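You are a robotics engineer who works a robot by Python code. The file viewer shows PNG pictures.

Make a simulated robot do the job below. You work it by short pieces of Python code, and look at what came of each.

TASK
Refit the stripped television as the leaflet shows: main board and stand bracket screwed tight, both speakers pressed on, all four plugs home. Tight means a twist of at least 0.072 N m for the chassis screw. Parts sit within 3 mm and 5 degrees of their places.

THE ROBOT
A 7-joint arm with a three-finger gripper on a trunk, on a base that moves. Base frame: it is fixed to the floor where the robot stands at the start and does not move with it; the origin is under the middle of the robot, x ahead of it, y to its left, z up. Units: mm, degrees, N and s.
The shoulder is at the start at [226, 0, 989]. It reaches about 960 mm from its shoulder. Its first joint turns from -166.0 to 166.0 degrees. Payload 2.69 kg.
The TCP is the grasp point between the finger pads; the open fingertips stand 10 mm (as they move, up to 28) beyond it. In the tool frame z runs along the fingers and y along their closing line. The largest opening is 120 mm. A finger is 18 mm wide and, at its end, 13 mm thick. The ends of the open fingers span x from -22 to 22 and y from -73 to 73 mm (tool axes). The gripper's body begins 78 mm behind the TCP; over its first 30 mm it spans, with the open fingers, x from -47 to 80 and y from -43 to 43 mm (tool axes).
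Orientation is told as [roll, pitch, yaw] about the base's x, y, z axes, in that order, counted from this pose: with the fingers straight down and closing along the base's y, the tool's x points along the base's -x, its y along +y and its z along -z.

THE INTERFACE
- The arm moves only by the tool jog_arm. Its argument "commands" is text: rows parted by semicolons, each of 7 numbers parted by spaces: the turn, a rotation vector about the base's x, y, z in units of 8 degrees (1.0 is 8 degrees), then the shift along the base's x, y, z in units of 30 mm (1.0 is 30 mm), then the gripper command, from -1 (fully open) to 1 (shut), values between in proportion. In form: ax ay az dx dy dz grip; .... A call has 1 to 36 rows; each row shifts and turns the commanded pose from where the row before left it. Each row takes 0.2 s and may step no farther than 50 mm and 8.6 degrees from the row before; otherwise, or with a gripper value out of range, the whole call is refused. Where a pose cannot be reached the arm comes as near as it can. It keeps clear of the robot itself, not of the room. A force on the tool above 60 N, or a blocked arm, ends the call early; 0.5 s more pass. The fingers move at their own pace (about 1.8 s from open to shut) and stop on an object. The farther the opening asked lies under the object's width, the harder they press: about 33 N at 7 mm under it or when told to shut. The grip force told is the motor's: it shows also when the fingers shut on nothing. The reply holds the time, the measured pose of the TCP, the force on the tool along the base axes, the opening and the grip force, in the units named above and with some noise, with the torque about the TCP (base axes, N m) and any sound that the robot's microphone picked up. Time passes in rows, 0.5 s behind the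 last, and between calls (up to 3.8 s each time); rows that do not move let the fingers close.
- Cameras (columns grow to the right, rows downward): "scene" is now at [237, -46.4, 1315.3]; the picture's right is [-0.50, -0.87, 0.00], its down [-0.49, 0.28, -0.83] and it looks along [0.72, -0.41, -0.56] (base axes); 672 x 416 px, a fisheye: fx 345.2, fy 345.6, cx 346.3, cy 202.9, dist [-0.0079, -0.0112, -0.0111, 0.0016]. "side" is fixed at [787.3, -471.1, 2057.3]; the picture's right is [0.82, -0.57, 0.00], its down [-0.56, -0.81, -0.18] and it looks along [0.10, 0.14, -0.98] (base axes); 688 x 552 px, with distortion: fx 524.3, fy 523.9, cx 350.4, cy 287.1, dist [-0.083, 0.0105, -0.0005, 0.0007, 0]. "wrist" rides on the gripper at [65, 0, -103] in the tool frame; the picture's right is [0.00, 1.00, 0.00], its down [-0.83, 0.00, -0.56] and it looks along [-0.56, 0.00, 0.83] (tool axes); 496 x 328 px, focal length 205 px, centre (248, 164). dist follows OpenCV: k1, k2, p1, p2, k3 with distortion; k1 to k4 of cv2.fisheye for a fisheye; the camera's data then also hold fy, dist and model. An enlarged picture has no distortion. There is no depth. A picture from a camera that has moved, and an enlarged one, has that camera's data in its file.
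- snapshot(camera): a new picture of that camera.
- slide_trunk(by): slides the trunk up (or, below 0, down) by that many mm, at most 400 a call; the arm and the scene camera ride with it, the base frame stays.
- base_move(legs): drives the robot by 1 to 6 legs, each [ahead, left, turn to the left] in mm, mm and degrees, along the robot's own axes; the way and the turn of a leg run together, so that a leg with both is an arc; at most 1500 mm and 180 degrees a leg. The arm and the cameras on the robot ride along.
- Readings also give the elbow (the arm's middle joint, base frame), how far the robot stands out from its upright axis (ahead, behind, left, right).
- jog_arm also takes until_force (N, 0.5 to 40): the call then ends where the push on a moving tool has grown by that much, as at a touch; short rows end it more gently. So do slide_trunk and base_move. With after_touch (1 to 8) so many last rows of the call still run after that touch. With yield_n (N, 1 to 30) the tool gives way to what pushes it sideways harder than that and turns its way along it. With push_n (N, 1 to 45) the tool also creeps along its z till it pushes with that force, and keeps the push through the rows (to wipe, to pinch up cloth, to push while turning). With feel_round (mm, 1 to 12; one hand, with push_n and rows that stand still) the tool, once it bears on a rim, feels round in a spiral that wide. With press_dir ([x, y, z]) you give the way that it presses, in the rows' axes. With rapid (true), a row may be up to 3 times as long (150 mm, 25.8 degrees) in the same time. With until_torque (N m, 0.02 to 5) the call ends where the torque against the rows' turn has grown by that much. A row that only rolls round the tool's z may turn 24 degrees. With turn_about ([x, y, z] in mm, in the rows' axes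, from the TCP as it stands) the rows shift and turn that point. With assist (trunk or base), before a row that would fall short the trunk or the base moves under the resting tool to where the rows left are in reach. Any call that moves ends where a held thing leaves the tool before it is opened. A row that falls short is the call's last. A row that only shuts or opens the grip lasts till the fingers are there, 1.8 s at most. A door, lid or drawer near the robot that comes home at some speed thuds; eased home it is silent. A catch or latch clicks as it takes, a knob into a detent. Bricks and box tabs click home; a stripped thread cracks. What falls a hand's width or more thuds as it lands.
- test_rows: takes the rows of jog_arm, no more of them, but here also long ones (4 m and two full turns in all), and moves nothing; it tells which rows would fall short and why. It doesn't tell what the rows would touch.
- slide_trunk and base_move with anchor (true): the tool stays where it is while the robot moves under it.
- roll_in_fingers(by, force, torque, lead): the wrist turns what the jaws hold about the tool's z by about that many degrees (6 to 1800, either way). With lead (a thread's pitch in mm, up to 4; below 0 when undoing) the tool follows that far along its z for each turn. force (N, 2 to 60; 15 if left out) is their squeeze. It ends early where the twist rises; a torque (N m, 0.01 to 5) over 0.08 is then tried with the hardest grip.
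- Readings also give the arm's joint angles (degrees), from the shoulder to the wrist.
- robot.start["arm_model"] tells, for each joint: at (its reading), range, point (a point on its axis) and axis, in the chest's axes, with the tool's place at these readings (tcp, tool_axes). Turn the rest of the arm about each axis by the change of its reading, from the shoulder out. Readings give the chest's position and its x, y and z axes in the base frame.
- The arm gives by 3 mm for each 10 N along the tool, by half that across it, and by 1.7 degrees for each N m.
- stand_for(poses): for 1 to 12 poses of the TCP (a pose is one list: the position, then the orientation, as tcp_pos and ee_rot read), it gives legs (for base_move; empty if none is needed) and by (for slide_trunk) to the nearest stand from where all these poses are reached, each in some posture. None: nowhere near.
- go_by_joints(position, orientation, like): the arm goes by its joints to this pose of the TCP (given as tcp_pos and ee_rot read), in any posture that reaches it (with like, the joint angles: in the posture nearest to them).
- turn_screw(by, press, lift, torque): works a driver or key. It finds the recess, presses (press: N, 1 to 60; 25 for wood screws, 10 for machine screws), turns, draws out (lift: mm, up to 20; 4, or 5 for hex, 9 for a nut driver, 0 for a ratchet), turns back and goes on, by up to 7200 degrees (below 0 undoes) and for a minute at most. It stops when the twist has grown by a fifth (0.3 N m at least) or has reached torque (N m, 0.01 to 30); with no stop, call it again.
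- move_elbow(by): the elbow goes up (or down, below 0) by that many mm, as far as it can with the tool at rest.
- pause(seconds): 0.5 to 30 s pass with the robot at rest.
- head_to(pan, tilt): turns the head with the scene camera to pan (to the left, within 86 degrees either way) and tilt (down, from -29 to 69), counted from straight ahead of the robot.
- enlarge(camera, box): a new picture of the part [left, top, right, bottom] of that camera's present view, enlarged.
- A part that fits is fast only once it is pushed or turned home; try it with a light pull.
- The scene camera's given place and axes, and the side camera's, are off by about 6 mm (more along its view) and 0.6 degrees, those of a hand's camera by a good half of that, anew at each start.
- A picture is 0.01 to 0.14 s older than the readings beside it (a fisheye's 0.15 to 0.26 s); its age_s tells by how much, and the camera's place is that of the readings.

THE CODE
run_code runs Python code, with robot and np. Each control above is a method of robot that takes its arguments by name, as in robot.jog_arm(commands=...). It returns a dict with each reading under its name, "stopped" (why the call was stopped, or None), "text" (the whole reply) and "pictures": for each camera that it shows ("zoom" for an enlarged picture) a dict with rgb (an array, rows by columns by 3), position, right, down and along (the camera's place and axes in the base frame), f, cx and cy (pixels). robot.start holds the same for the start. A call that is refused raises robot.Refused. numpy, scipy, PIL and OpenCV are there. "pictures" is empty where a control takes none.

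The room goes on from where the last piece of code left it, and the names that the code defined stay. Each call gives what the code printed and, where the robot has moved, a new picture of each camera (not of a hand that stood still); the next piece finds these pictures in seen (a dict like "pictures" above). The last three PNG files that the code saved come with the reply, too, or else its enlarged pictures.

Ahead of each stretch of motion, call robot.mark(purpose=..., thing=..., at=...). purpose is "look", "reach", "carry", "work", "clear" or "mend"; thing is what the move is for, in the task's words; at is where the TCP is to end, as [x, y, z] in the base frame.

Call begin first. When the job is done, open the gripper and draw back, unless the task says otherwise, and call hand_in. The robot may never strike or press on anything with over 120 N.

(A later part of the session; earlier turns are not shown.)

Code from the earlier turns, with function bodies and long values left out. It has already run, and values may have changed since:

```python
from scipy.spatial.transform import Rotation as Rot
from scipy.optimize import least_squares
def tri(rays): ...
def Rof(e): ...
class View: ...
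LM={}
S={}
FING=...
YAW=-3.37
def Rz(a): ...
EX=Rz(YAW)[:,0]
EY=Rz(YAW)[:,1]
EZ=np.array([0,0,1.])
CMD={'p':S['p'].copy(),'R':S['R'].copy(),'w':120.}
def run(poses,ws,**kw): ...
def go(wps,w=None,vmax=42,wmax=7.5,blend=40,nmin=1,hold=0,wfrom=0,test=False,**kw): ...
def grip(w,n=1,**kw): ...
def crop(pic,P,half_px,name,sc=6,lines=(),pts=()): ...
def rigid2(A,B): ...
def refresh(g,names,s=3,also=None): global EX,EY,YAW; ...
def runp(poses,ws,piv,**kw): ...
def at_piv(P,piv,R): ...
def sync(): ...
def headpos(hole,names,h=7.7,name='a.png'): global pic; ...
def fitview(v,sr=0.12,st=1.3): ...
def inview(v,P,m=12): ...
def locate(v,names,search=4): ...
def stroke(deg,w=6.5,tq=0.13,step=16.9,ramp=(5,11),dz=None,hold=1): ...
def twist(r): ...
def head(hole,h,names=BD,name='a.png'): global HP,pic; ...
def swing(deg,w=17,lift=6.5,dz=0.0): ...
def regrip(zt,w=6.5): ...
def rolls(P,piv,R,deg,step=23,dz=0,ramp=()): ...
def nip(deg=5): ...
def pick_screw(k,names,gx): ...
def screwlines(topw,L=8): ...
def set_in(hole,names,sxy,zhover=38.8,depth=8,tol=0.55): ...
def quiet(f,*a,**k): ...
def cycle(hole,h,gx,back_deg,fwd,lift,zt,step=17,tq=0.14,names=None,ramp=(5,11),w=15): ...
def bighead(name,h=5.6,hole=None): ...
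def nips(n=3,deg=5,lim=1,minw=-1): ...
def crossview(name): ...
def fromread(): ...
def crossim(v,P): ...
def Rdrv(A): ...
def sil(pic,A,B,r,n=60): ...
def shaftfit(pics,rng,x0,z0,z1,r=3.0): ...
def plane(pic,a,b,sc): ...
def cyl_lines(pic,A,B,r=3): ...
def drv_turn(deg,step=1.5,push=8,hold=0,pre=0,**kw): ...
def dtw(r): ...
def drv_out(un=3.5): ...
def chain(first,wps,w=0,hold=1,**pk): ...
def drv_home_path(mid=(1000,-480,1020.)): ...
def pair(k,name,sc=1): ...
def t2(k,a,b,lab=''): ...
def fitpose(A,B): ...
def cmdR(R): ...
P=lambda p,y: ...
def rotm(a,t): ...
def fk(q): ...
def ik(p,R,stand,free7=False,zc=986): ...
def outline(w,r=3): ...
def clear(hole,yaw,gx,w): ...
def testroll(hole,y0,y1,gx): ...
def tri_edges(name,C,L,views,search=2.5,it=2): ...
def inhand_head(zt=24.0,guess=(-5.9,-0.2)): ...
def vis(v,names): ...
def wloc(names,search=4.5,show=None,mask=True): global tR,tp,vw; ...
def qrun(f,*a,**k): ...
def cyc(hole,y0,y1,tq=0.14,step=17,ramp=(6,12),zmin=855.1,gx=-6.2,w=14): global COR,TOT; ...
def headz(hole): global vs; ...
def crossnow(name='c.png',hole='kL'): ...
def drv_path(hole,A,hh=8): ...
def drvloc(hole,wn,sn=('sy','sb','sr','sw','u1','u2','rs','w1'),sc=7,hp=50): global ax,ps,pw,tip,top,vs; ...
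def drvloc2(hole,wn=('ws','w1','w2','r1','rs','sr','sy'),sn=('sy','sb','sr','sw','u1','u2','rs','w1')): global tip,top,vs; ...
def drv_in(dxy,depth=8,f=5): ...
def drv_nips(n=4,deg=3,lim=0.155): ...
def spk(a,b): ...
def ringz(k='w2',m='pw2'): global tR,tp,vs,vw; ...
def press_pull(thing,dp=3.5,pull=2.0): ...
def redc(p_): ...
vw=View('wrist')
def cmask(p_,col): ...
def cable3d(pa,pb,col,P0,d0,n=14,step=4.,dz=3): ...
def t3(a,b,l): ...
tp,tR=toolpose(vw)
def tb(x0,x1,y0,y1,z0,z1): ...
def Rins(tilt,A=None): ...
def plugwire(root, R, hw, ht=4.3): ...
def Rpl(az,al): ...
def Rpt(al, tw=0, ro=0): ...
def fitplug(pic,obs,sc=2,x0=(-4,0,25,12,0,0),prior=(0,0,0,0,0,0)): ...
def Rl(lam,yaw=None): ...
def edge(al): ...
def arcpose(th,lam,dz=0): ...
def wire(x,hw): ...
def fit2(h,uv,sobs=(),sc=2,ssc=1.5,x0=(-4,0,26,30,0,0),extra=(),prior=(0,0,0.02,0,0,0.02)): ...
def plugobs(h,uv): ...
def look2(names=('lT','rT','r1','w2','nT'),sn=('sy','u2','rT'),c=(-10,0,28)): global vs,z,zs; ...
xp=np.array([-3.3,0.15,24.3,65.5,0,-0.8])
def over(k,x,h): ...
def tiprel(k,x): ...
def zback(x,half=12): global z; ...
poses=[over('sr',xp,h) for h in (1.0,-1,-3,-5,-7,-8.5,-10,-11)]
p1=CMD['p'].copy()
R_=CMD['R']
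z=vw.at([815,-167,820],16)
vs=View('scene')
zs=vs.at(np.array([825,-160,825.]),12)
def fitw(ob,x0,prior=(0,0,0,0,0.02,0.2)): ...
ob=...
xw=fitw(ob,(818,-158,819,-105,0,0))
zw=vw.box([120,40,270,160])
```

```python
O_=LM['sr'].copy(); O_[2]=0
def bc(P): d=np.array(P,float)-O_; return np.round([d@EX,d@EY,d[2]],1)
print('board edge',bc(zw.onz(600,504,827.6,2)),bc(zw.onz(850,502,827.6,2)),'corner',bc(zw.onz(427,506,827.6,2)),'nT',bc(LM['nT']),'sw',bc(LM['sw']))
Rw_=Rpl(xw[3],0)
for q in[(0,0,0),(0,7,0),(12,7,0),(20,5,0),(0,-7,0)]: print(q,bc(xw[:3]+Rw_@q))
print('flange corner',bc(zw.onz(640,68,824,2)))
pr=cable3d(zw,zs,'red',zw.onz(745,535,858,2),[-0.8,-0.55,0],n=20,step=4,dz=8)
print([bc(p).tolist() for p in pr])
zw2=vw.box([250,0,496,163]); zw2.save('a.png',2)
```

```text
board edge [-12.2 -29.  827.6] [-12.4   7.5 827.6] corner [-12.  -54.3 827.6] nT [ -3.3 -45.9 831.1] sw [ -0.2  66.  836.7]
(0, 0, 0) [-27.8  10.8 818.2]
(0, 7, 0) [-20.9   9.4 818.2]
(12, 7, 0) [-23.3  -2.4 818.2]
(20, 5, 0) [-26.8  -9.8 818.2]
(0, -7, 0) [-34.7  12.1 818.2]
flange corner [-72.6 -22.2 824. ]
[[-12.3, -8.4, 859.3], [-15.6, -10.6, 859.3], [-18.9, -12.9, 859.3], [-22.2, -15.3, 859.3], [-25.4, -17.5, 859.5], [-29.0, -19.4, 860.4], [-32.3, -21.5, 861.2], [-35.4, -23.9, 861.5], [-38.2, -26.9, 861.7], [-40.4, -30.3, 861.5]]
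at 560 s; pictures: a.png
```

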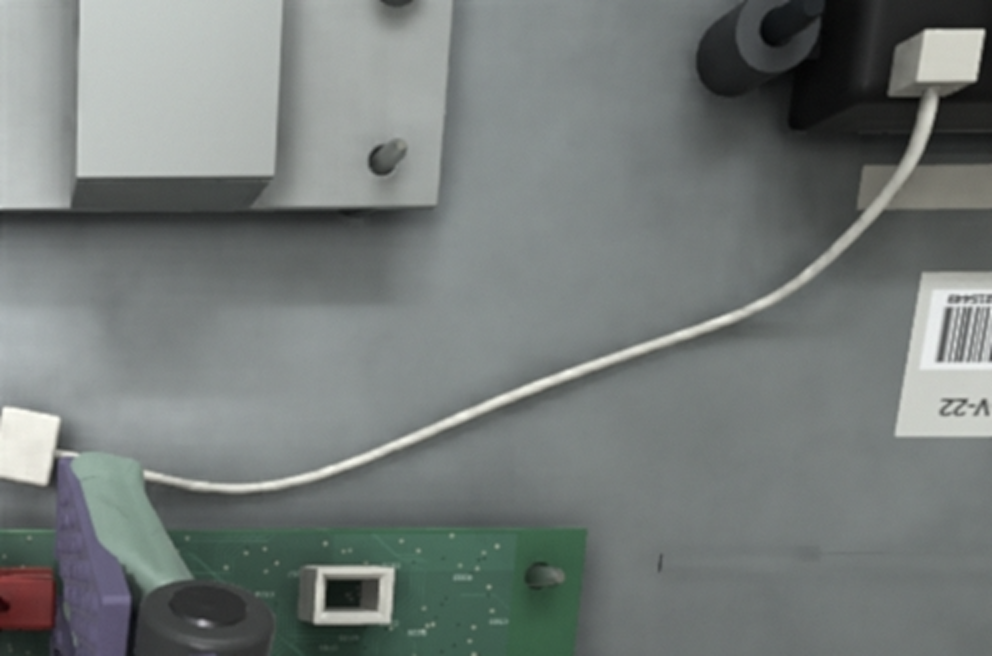

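```python
def wb(X,Y,Z): return O_+EX*X+EY*Y+EZ*Z
Rd=Rz(YAW)@Rot.from_euler('y',15,degrees=True).as_matrix()@Rof([0,0,-90])
wo=22.5; cor=np.array([-22,wo/2+13,28.])
tg=at_piv(wb(-17,5,831),cor,Rd)
up=(CMD['p']+EZ*30,CMD['R']); mid=(tg[0]+EZ*30,Rd)
go([up,mid,tg],test=True,blend=18)
robot.mark(purpose='clear',thing='red plug',at=[float(x) for x in up[0]])
r=grip(wo)
robot.mark(purpose='reach',thing='white plug',at=[float(x) for x in tg[0]])
r=go([up,mid,tg],blend=12,vmax=25,wmax=8,hold=1)
wloc(['rT','r1','r2','u2','u1','nT'],mask=False)
print(bc(tp+tR@np.array([-22,S['gripper_width']/2+13,28.])))
z=vw.at(xw[:3],40); z.save('z.png',2)
vs=View('scene'); zs=vs.at(np.array([830,-150,830.]),12); zs.save('zs.png',1.5)
```

```text
16 every row is in reach
t=560.5 p=[ 859.8 -168.2  872.5] e=[-0.7 24.4 -4.9] F=[ 0.2  1.  -0.2] M=[ 0.03  0.02 -0.02] w=22.6 g=0.0 q=[ -59.  114.   99.   92. -114. -106.    0.] chest=[ 438.3 -548.1  986.9]
    mean force: [0.78, 0.77, -1.22] | joints allow a turn about the tool's z of: [170.0, -170.0]
    aim [ 860.48 -167.37  872.61] err [-0.68 -0.83 -0.11] [ 0.08 -0.11 -0.44]
t=564.2 p=[ 822.3 -138.4  865.9] e=[-14.9  -0.2 -95. ] F=[ 0.4 -0.4 -0.9] M=[-0.05  0.02  0.01] w=22.6 g=0.1 q=[ -72.  106.   88.  100. -106. -104.   92.] chest=[ 438.3 -548.1  986.7]
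    joints allow a turn about the tool's z of: [80.0, -270.0]
    aim [ 822.46 -137.48  864.32] err [-0.16 -0.92  1.58] [-0.21 -0.08 -0.5 ]
view wrist 299 d [ 0.67 -0.2  -0.08 -0.13 -1.29  2.49] {'rT': 0.15, 'r2': 0.16, 'u1': 0.09} of 6
tool [ 822.4  -138.21  866.49] [-14.89   0.59 -94.65] cmd-tool [ 0.06  0.73 -2.16]
[-17.    4.6 833. ]
at 564 s; pictures: scene, wrist, side, z.png, zs.png
```

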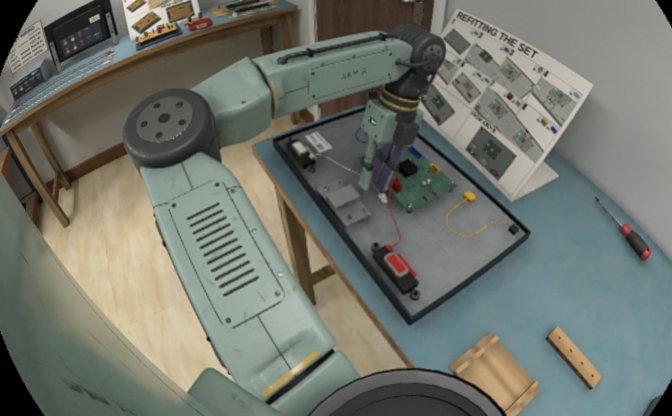

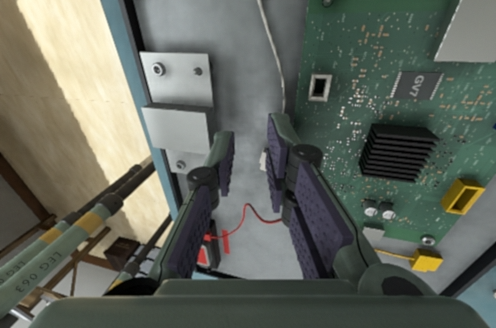

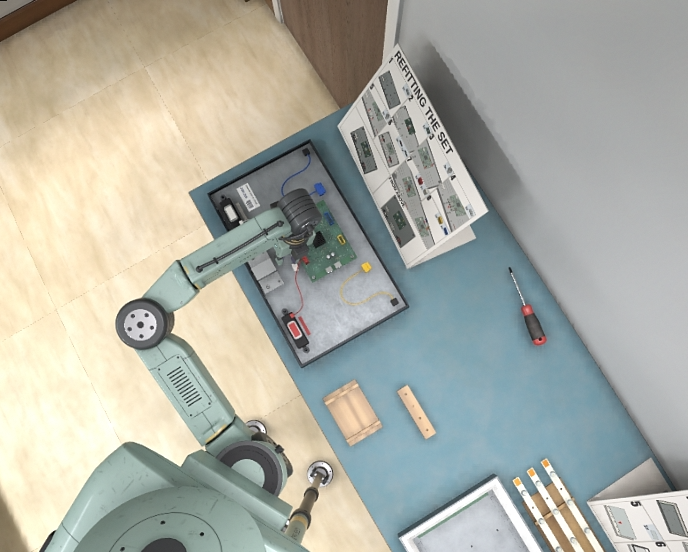

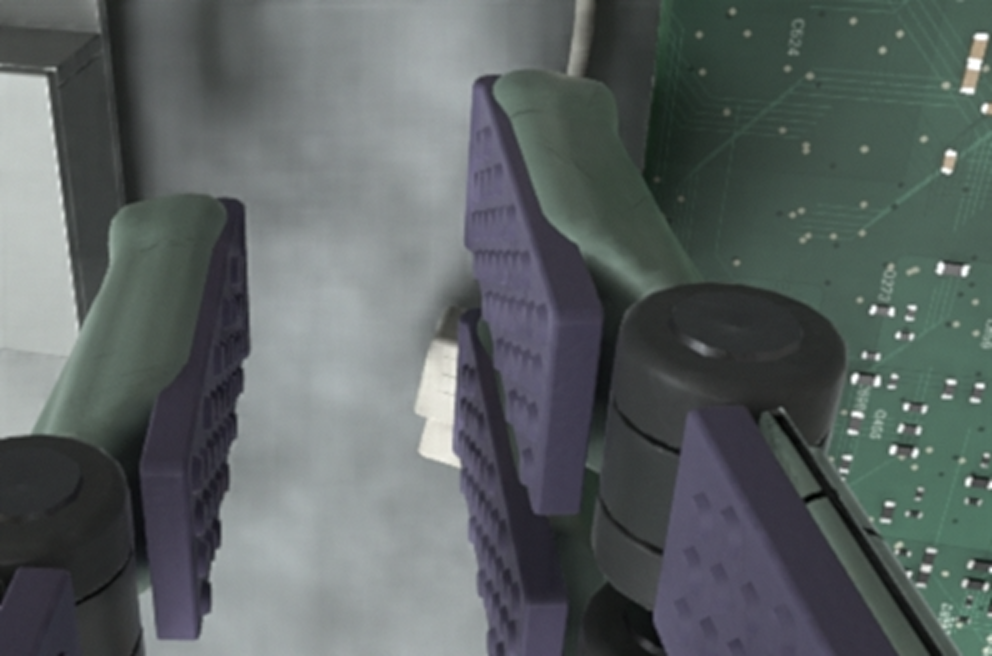

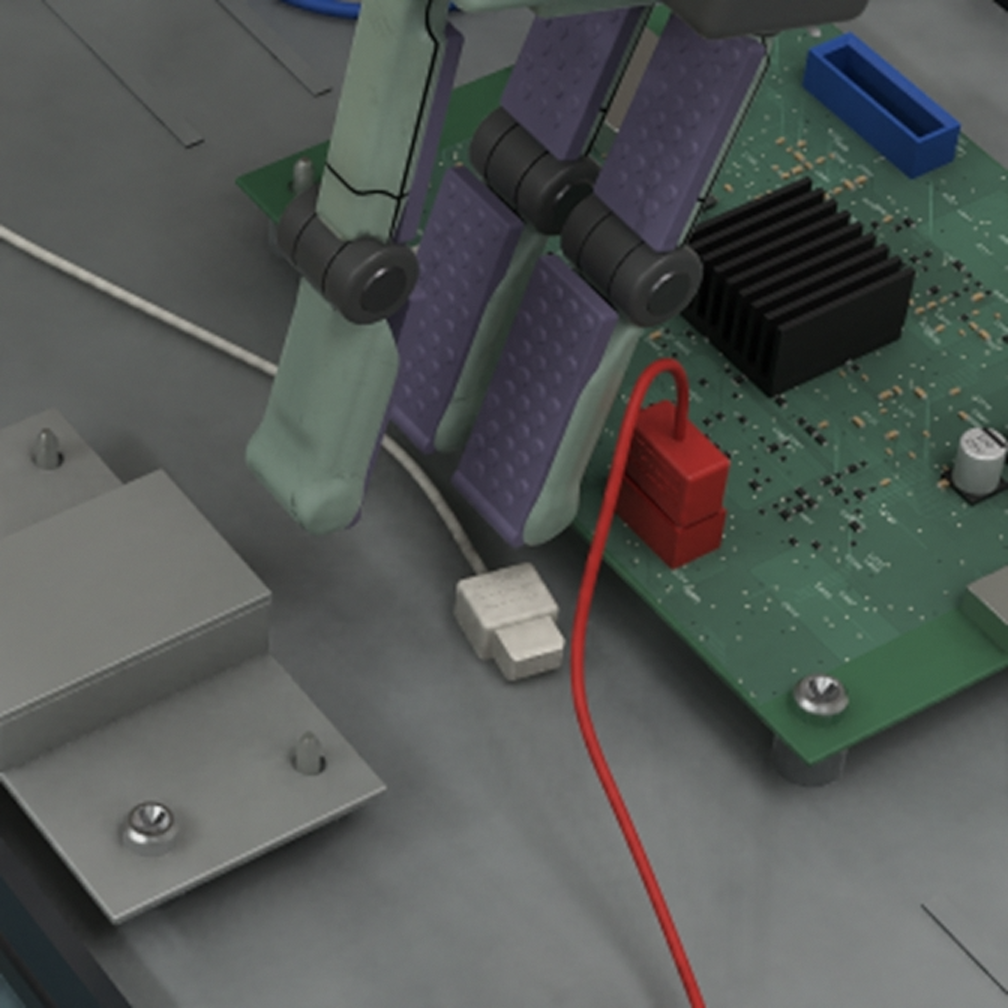

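```python
wloc(['sw','sy','lT','rT'],mask=False); sync(); CMD['R']=tR.copy()
print(bc(tp+tR@cor))
poses=[at_piv(wb(-16,4,h),cor,Rd) for h in(830,827,825,824,823.2,822.4,821.6,820.8,820,819.2)]
robot.mark(purpose='work',thing='white plug, slide it clear of the board',at=[float(x) for x in at_piv(wb(-33,10,822),cor,Rd)[0]])
r=run(poses,[wo]*len(poses),until_force=2.5)
wloc(['sw','sy','lT'],mask=False); print(bc(tp+tR@cor))
z=vw.at(xw[:3],40); z.save('z.png',2)
vs=View('scene'); zs=vs.at(np.array([830,-150,830.]),12); zs.save('zs.png',1.5)
```

```text
view wrist 301 d [-0.04 -0.03 -0.1   0.26  0.27  1.1 ] {'sw': 0.03, 'sy': 0.01, 'lT': 0.03, 'rT': 0.03} of 4
tool [ 822.49 -137.88  865.97] [-15.    -0.14 -94.67] cmd-tool [-0.03  0.4  -1.64]
[-17.    4.5 832.7]
t=565.8 p=[ 823.7 -140.2  856.9] e=[-14.9  -0.2 -95. ] F=[-0.6  0.5  0.6] M=[-0.01  0.   -0.02] w=22.6 g=0.0 q=[ -72.  106.   89.  100. -106. -103.   92.] chest=[ 438.3 -548.1  986.9]
    joints allow a turn about the tool's z of: [80.0, -270.0] | stopped in row 5: the force on the tool changed by as much as was asked; the commanded pose now lies on the row's line, as far along as the tool got
    aim [ 823.38 -138.56  852.52] err [ 0.32 -1.64  4.38] [-0.21 -0.08 -0.5 ]
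view wrist 302 d [0.06 0.06 0.01 1.09 1.67 1.13] {'sw': 0.04, 'sy': 0.01, 'lT': 0.02} of 3
tool [ 823.17 -138.35  857.25] [-14.94  -0.21 -94.61] cmd-tool [ 0.53 -1.85 -0.35]
[-16.2   4.  824. ]
at 566 s; pictures: scene, wrist, side, z.png, zs.png
```

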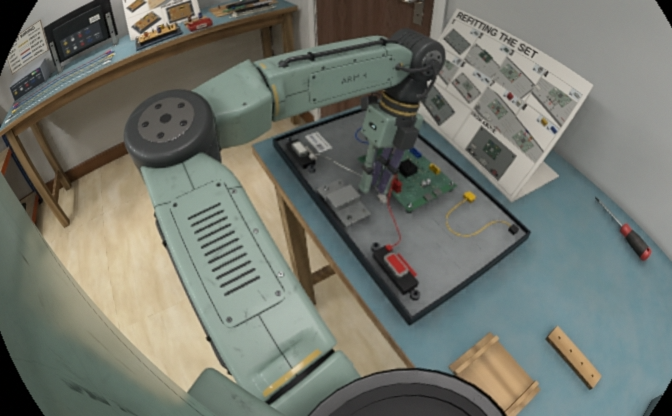

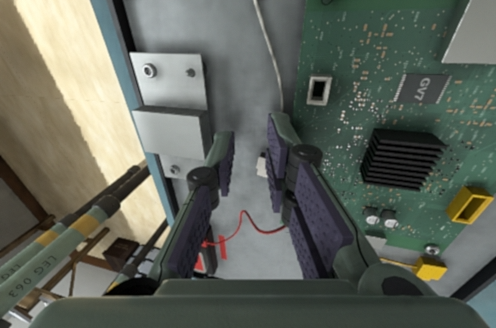

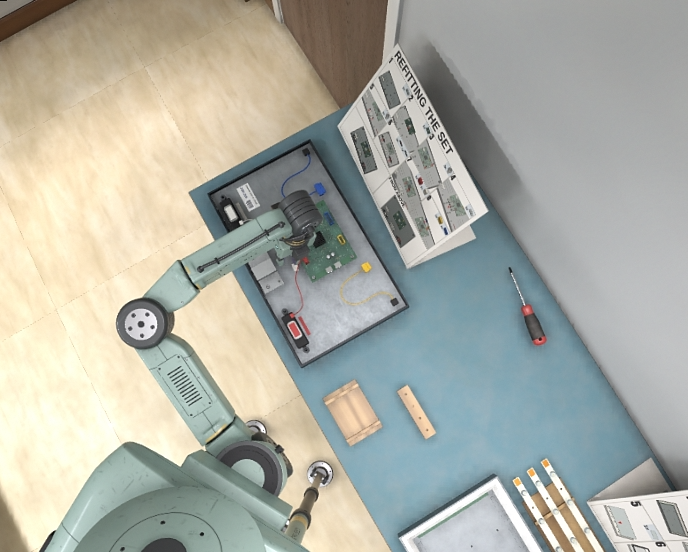

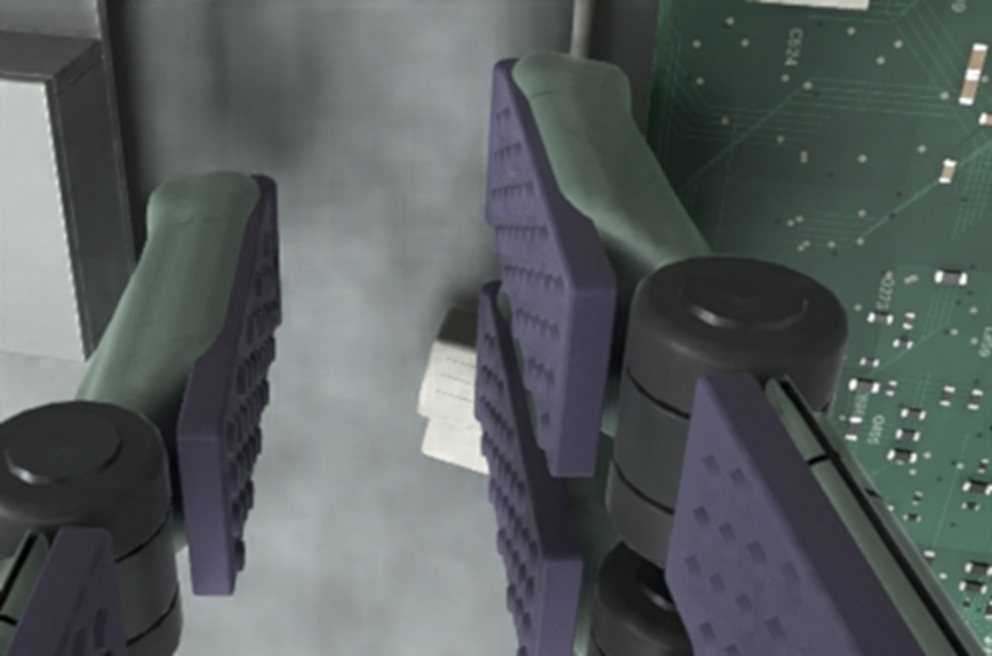

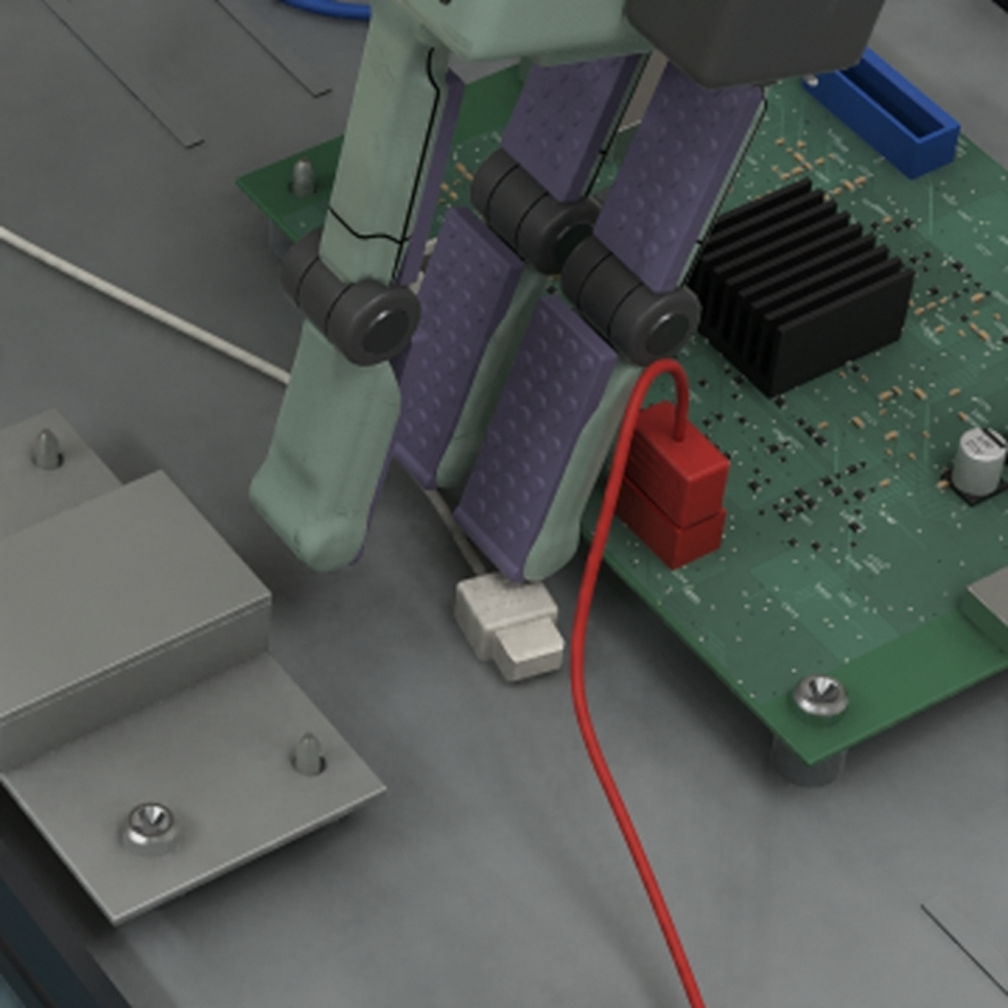

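```python
sync(); CMD['R']=tR.copy()
ds=np.cumsum([1,1.5,2.5,3,3,3,2.5,1.5])
poses=[(CMD['p']-EX*d+EY*d*0.28,CMD['R']) for d in ds]
r=run(poses,[wo]*len(poses),push_n=3,press_dir=[0,0,-1])
wloc(['sw','sy','lT'],mask=False); print(bc(tp+tR@cor))
z=vw.at(xw[:3]-EX*12,40); z.save('z.png',2)
vs=View('scene'); zs=vs.at(np.array([820,-150,830.]),12); zs.save('zs.png',1.5)
```

```text
t=567.8 p=[ 804.9 -132.9  856.8] e=[-14.9   0.  -94.7] F=[ 1.7 -1.2  0.9] M=[-0.03 -0.04  0.02] w=22.6 g=0.0 q=[ -74.  106.   88.  102. -105. -103.   93.] chest=[ 438.3 -548.1  986.8]
    joints allow a turn about the tool's z of: [80.0, -140.0]
    aim [ 805.62 -131.91  857.25] err [-0.72 -0.99 -0.45] [ 0.21 -0.06 -0.09]
view wrist 304 d [-0.   -0.02  0.02  1.09  0.18  0.97] {'sw': 0.01, 'lT': 0.01} of 2
tool [ 805.46 -131.88  856.86] [-14.97  -0.   -94.42] cmd-tool [-0.56 -1.02 -0.06]
[-34.3   9.3 823.6]
at 568 s; pictures: scene, wrist, side, z.png, zs.png
```

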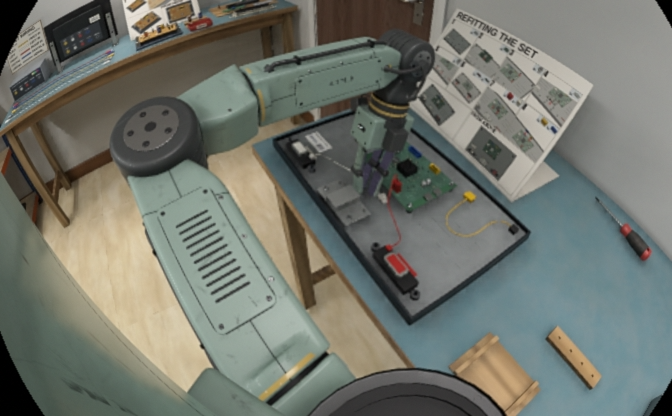

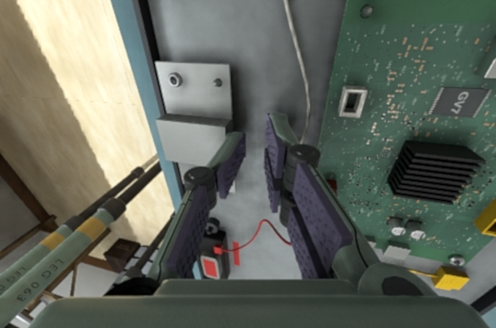

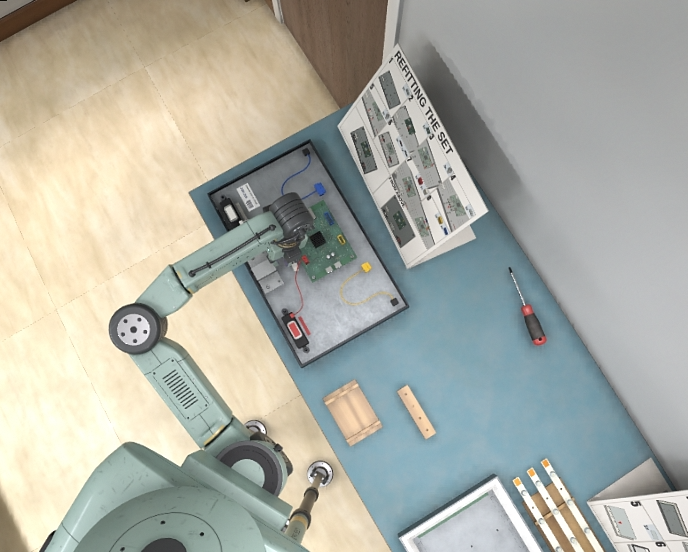

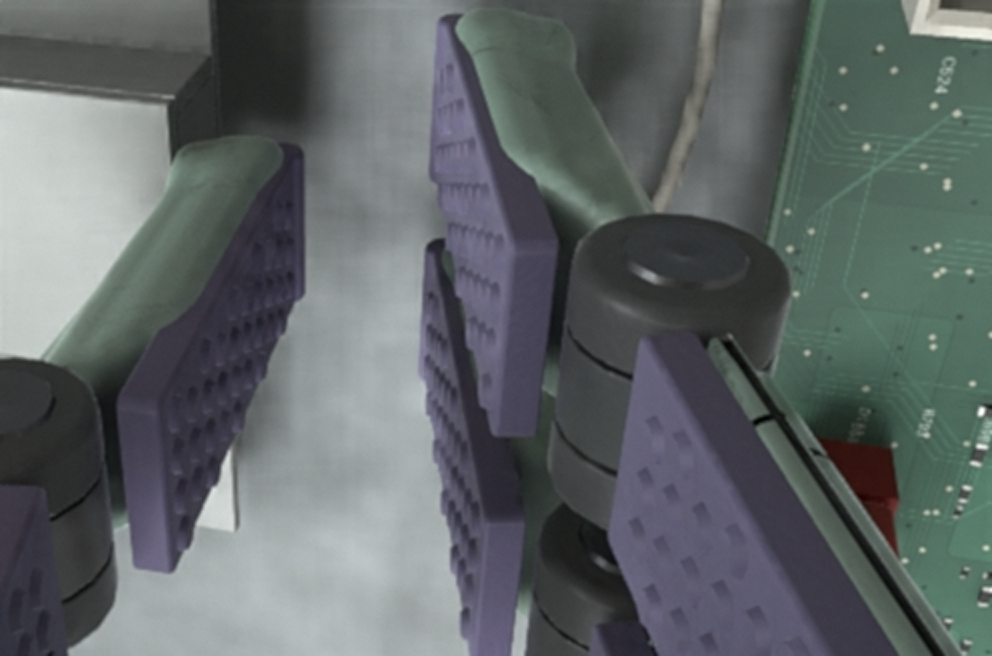

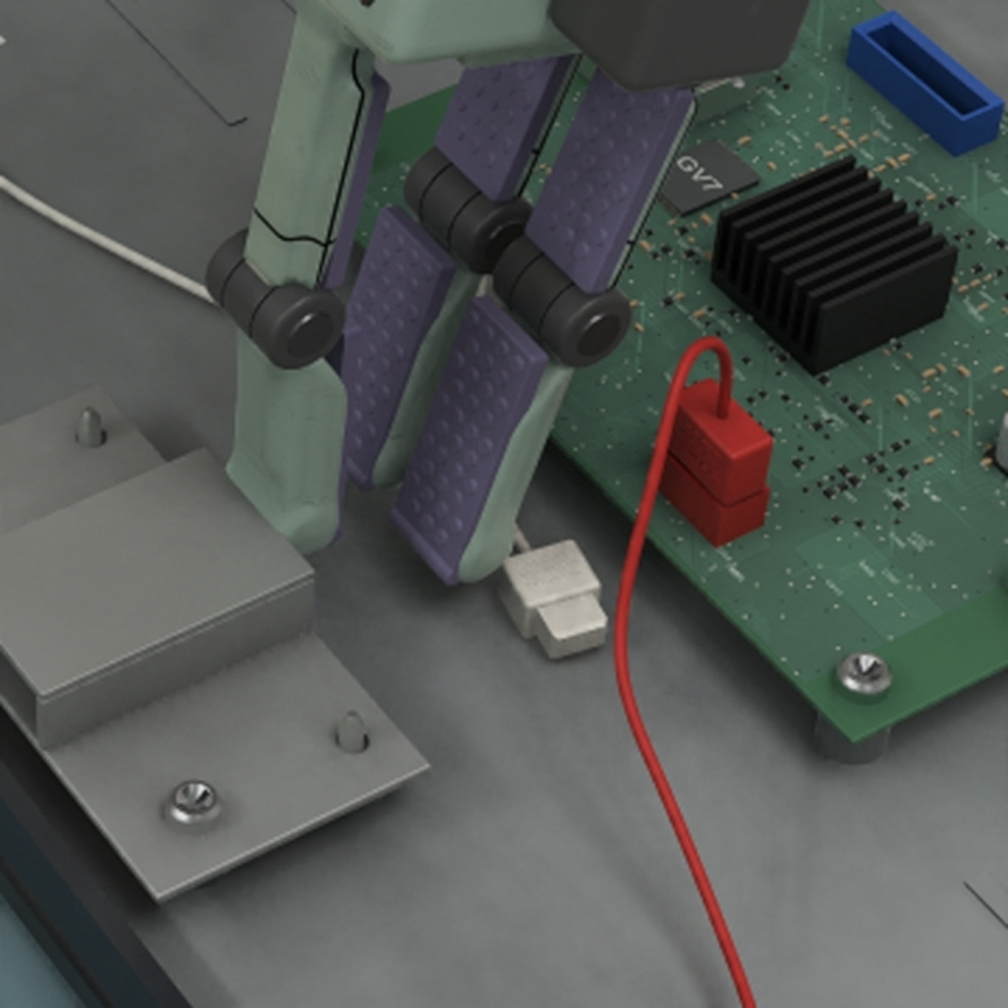

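```python
locate(vs,['nT','rT','sb','u2'])
for a,b in[((420,373),(452,581)),((433,241),(395,516))]:
    P_,e_=tri([z.ray(*a,2),zs.ray(*b,1.5)]); print(bc(P_),tR.T@(P_-tp),np.round(e_,2))
print(r['text'])
fb=[np.array([tp+tR@np.array([x,y,z_]) for y,z_ in[(11.3,0),(11.3,28),(24.3,28),(24.3,0)]]) for x in(-22,)]
crop(zs,xw[:3],70,'a.png',7,lines=fb+plugwire(xw[:3],Rpl(xw[3],xw[4]),7,4.5))
print(bc(zs.onz(313,576,840,1.5)),bc(zs.onz(202,450,840,1.5)),bc(zs.onz(428,767,824,1.5)))
```

```text
view scene 305 d [-0.02 -0.09 -0.03  2.19  1.09 -0.25] {'nT': 0.07, 'rT': 0.01, 'sb': 0.04, 'u2': 0.08} of 4
[-47.4   8.8 826.8] [-22.41  10.79  28.22] [0.54 0.54]
[-46.7  26.7 826.4] [-4.53 11.54 28.4 ] [0.52 0.52]
time: 567.8
tcp_pos: [804.9, -132.9, 856.8]
ee_rot: [-14.9, 0.0, -94.7]
wrist_force: [1.7, -1.2, 0.9]
ft_torque: [-0.03, -0.04, 0.02]
gripper_width: 22.6
grasp_force: 0.0
joint angles: [-74.4, 105.6, 88.3, 101.9, -105.0, -103.4, 92.7]
elbow: [502.2, -156.0, 1084.2]
joints allow a turn about the tool's z of: [80.0, -140.0]
trunk travel left (down, up): [-563.0, 50.0]
robot x, y, heading: [325.4, -604.9, 25.4]
stands out: [744.0, 306.0, 397.0, 306.0]
chest position: [438.3, -548.1, 986.8]
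chest axes: [[0.9032, 0.4293, 0.0001], [-0.4293, 0.9032, 0.0], [0.0, -0.0001, 1.0]]
head pan, tilt: [27.9, 48.0]
[-73.3  11.7 840. ] [-73.3  45.7 840. ] [-72.  -21.1 824. ]
at 568 s; pictures: a.png
```

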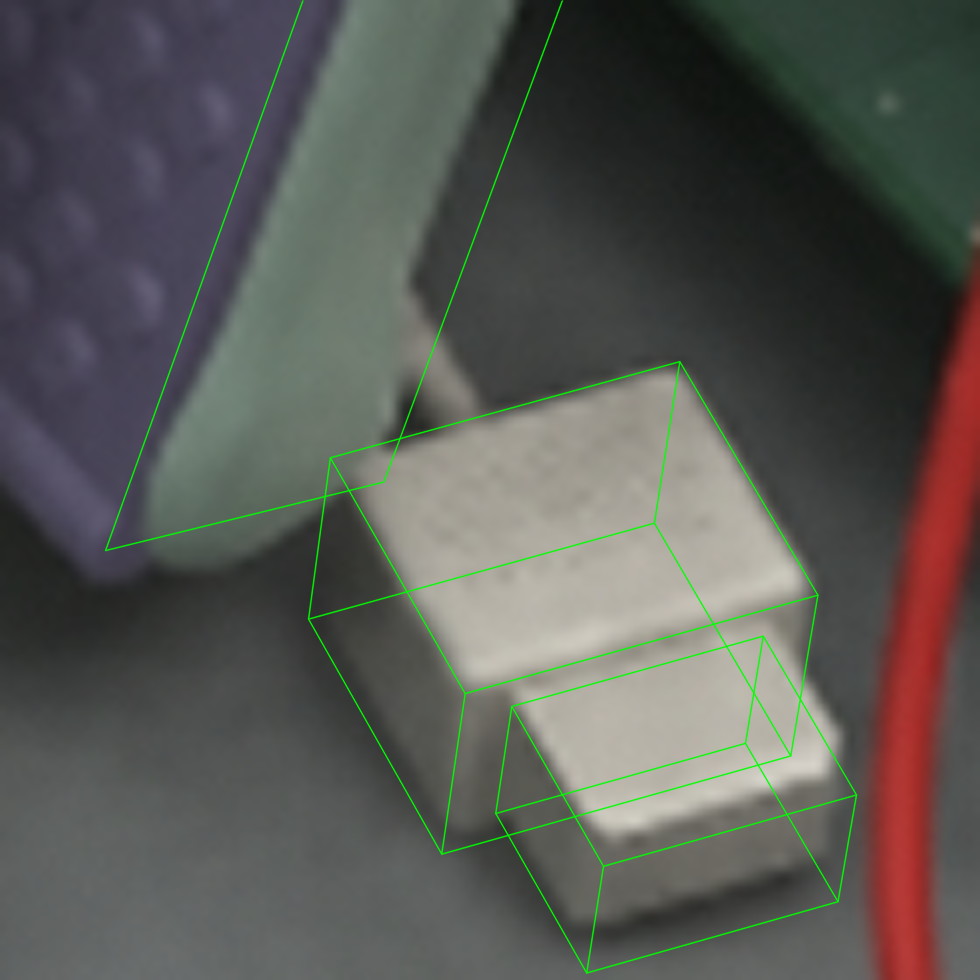

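```python
sync(); CMD['R']=tR.copy()
Re=Rz(YAW)@Rot.from_euler('y',2,degrees=True).as_matrix()@Rof([0,0,-89]); we=13
pc=np.array([-22,we/2,28.2])
tg=at_piv(wb(-26.6,13.5,829.5),pc,Re)
robot.mark(purpose='mend',thing='white plug, draw it clear of the board by its lead',at=[float(x) for x in at_piv(wb(-42.5,15,816.8),pc,Re)[0]])
r=go([(CMD['p']+EX*6+EZ*3,CMD['R']),tg],w=we,wfrom=1,nmin=5,hold=1)
wloc(['sw','sy','lT','rT'],mask=False); print(bc(tp+tR@pc))
z=vw.at(wb(-25,35,822),40); z.save('z.png',2)
```

```text
t=569.3 p=[ 822.4 -129.6  858.2] e=[ -1.8   0.4 -93.8] F=[ 0.1  0.1 -1.1] M=[0.   0.   0.01] w=12.8 g=0.1 q=[ -80.  102.   83.  106. -103.  -95.   93.] chest=[ 438.2 -548.1  986.7]
    joints allow a turn about the tool's z of: [80.0, -140.0]
    aim [ 823.8  -129.18  857.92] err [-1.4  -0.42  0.28] [ 0.35 -0.22 -0.3 ]
view wrist 306 d [-0.02  0.21 -0.    0.63  1.39  1.06] {'sw': 0.05, 'sy': 0.04, 'lT': 0.04, 'rT': 0.07} of 4
tool [ 823.49 -128.77  858.83] [ -1.94   0.34 -93.53] cmd-tool [ 0.31 -0.41 -0.91]
[-26.9  14.  830.3]
at 569 s; pictures: scene, wrist, side, z.png
```

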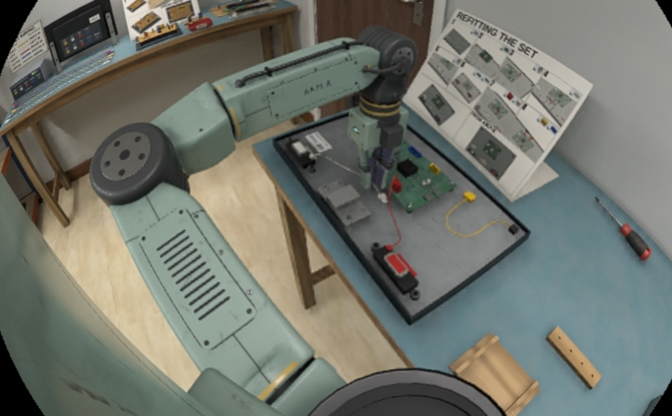

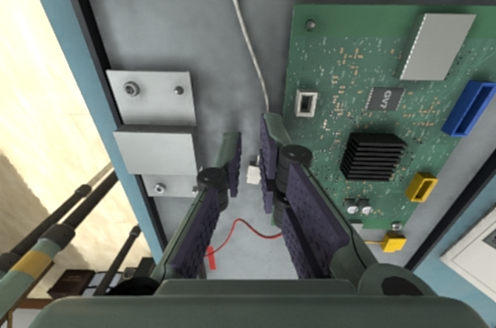

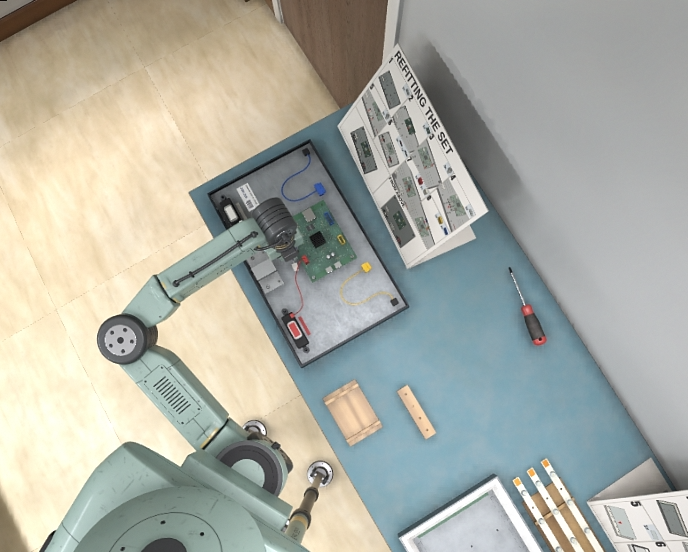

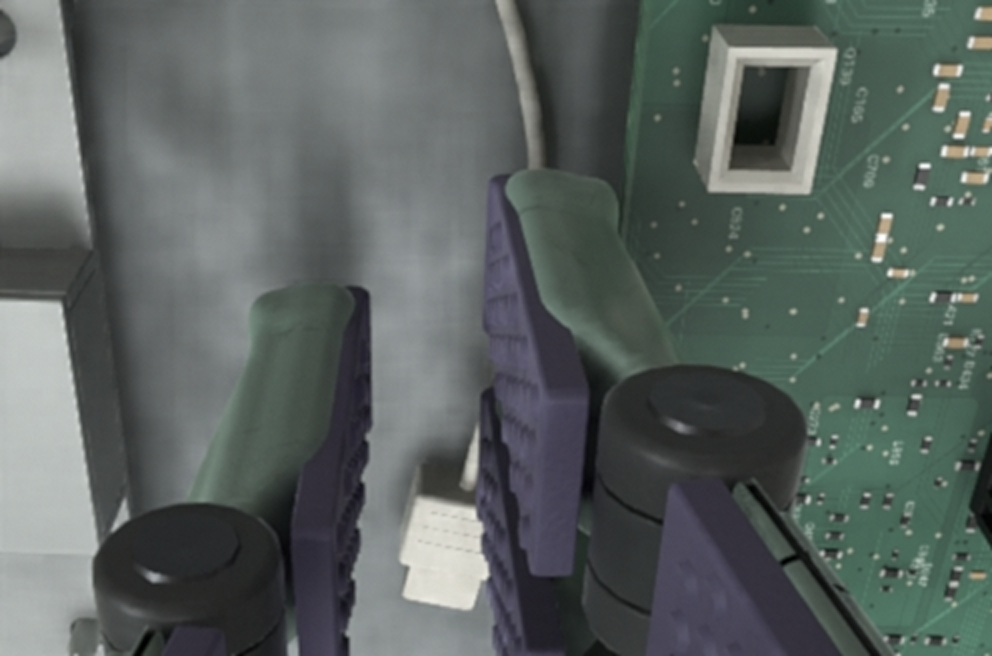

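```python
for uv in[(503,5),(525,85),(537,165)]: print(bc(z.onz(*uv,815.6,2)))
for uv in[(150,477),(200,486),(250,488),(300,479),(350,463),(400,444),(500,401),(600,366),(700,329),(800,278)]: print(bc(zw2.onz(*uv,815.6,2)),end=' ')
print(); print(bc(z.onz(468,486,818.9,2)),bc(z.onz(478,435,818,2)))
print('back',bc(z.onz(618,215,835,2)),'pad',bc(z.onz(489,182,830.3,2)),bc(z.onz(481,535,830.3,2)),'edge',bc(z.onz(632,130,827.6,2)))
```

```text
[-26.3  71.9 815.6]
[-23.3  63.2 815.6]
[-21.3  53.9 815.6]
[-23.4  30.7 815.6] [-21.5  41.2 815.6] [-21.   51.7 815.6] [-22.9  62.1 815.6] [-26.1  72.3 815.6] [-29.9  82.3 815.6] [-38.4 102.1 815.6] [-45.3 121.8 815.6] [-52.4 141.1 815.6] [-62.  159.6 815.6] 
[-27.8  10.4 818.9] [-26.8  17.9 818. ]
back [-14.   55.4 835. ] pad [-27.4  57.  830.3] [-26.2  10.4 830.3] edge [-12.4  62.1 827.6]
at 569 s; pictures: none, as the robot has not moved
```

```python
sync(); CMD['R']=tR.copy()
poses=[at_piv(wb(-25.9,13,h),pc,Re) for h in(828,825,822,820,818.8,817.8,816.8,815.8,814.8,813.8)]
r=run(poses,[we]*len(poses),until_force=3.5)
wloc(['sw','sy','lT','rT'],mask=False); print(bc(tp+tR@pc))
z=vw.at(wb(-25,30,818),35); z.save('z.png',2)
vs=View('scene'); zs=vs.at(np.array([820,-150,830.]),12); crop(zs,wb(-25,20,825),110,'zs.png',4.5)
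```

```text
t=571.5 p=[ 822.9 -131.3  845.5] e=[ -1.9  -0.2 -93.8] F=[0.2 0.8 1.2] M=[-0.01  0.04 -0.03] w=12.8 g=0.0 q=[ -80.  101.   84.  106. -102.  -94.   92.] chest=[ 438.3 -548.1  986.7]
    joints allow a turn about the tool's z of: [80.0, -160.0] | stopped in row 8: the force on the tool changed by as much as was asked; the commanded pose now lies on the row's line, as far along as the tool got
    aim [ 824.46 -129.73  842.22] err [-1.56 -1.57  3.28] [-0.24 -0.08 -0.3 ]
view wrist 307 d [ 0.04  0.04  0.04 -0.24  1.01  0.49] {'sw': 0.02, 'sy': 0.02, 'lT': 0.03, 'rT': 0.04} of 4
tool [ 824.41 -130.61  845.92] [ -2.    -0.15 -93.57] cmd-tool [-1.51 -0.69 -0.42]
[-25.9  12.  817.6]
at 571 s; pictures: scene, wrist, side, z.png, zs.png
```

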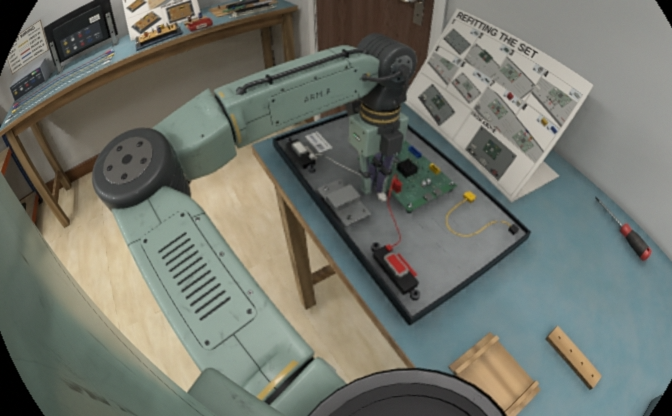

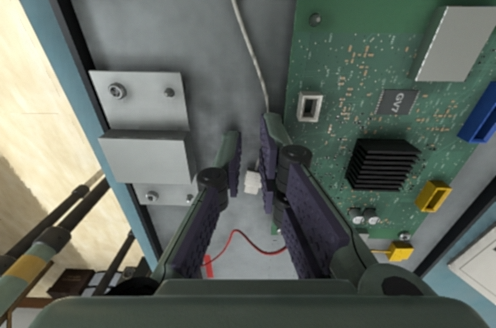

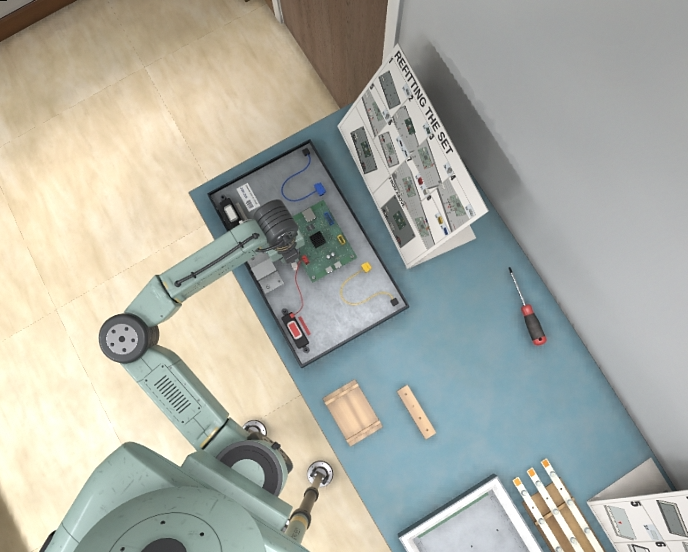

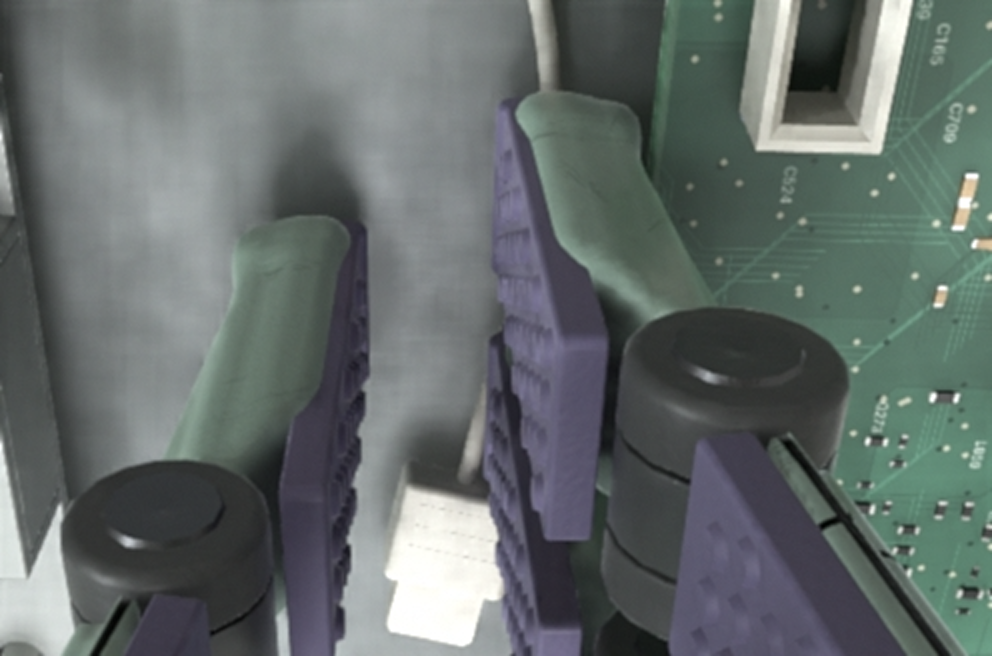

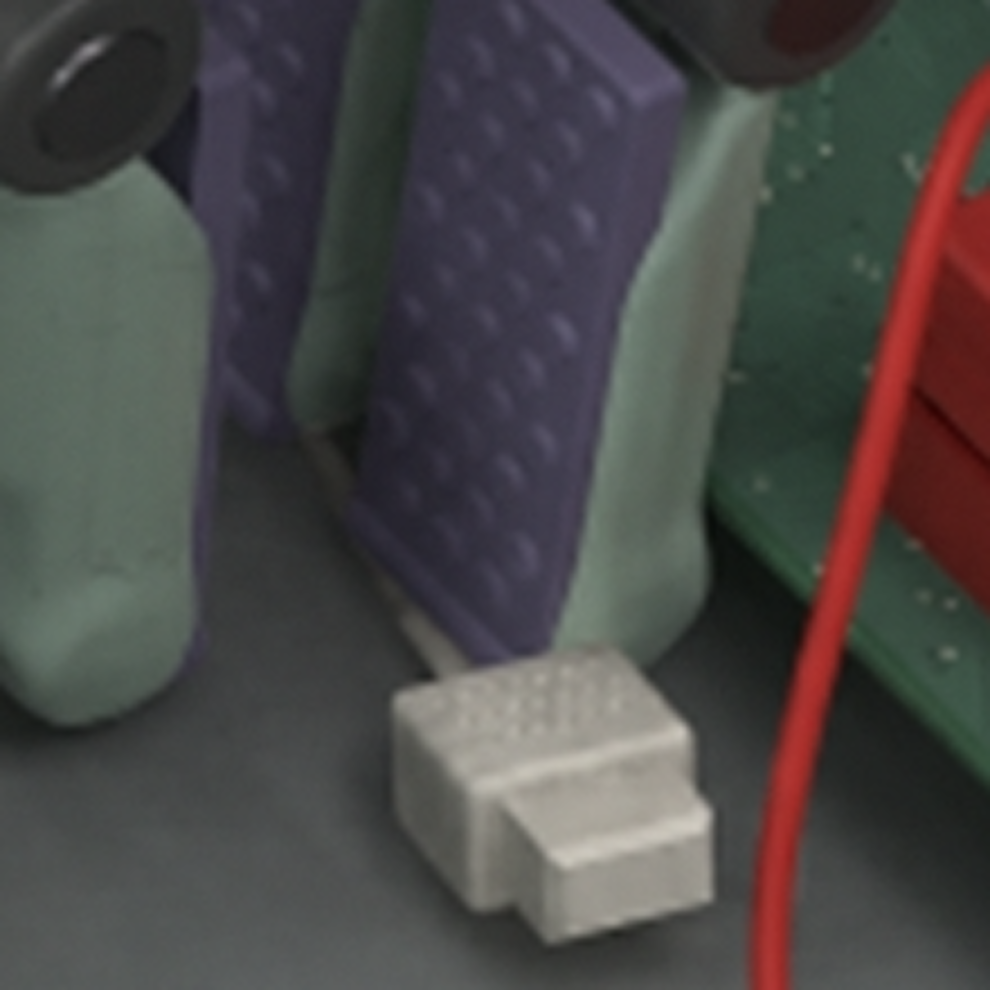

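```python
sync(); CMD['R']=tR.copy()
ds=np.cumsum([1,2,3,3.5,3.5,2.5,1.5])
poses=[(CMD['p']-EX*d+EY*d*0.1-EZ*min(0.7,d*0.4),CMD['R']) for d in ds]
r=run(poses,[we]*len(poses),until_force=9)
wloc(['sw','sy','lT'],mask=False); print(bc(tp+tR@pc))
z=vw.at(wb(-38,25,818),35); z.save('z.png',2)
vs=View('scene'); zs=vs.at(np.array([815,-150,830.]),12); crop(zs,wb(-35,20,825),130,'zs.png',4)
```

```text
t=573.2 p=[ 805.7 -129.   845. ] e=[ -1.9  -0.1 -93.9] F=[0.7 0.6 0.4] M=[ 0.   -0.04 -0.01] w=12.8 g=0.1 q=[ -82.  101.   84.  108. -102.  -94.   93.] chest=[ 438.3 -548.1  986.7]
    joints allow a turn about the tool's z of: [80.0, -150.0]
    aim [ 807.6  -127.58  845.22] err [-1.9  -1.42 -0.22] [ 0.04 -0.1  -0.33]
view wrist 309 d [ 0.   -0.02 -0.02  0.4   0.75  0.64] {'sw': 0.02, 'sy': 0.01, 'lT': 0.0} of 3
tool [ 807.   -127.74  845.88] [ -1.93  -0.07 -93.56] cmd-tool [ 0.6   0.16 -0.65]
[-43.4  13.6 817.5]
at 573 s; pictures: scene, wrist, side, z.png, zs.png
```

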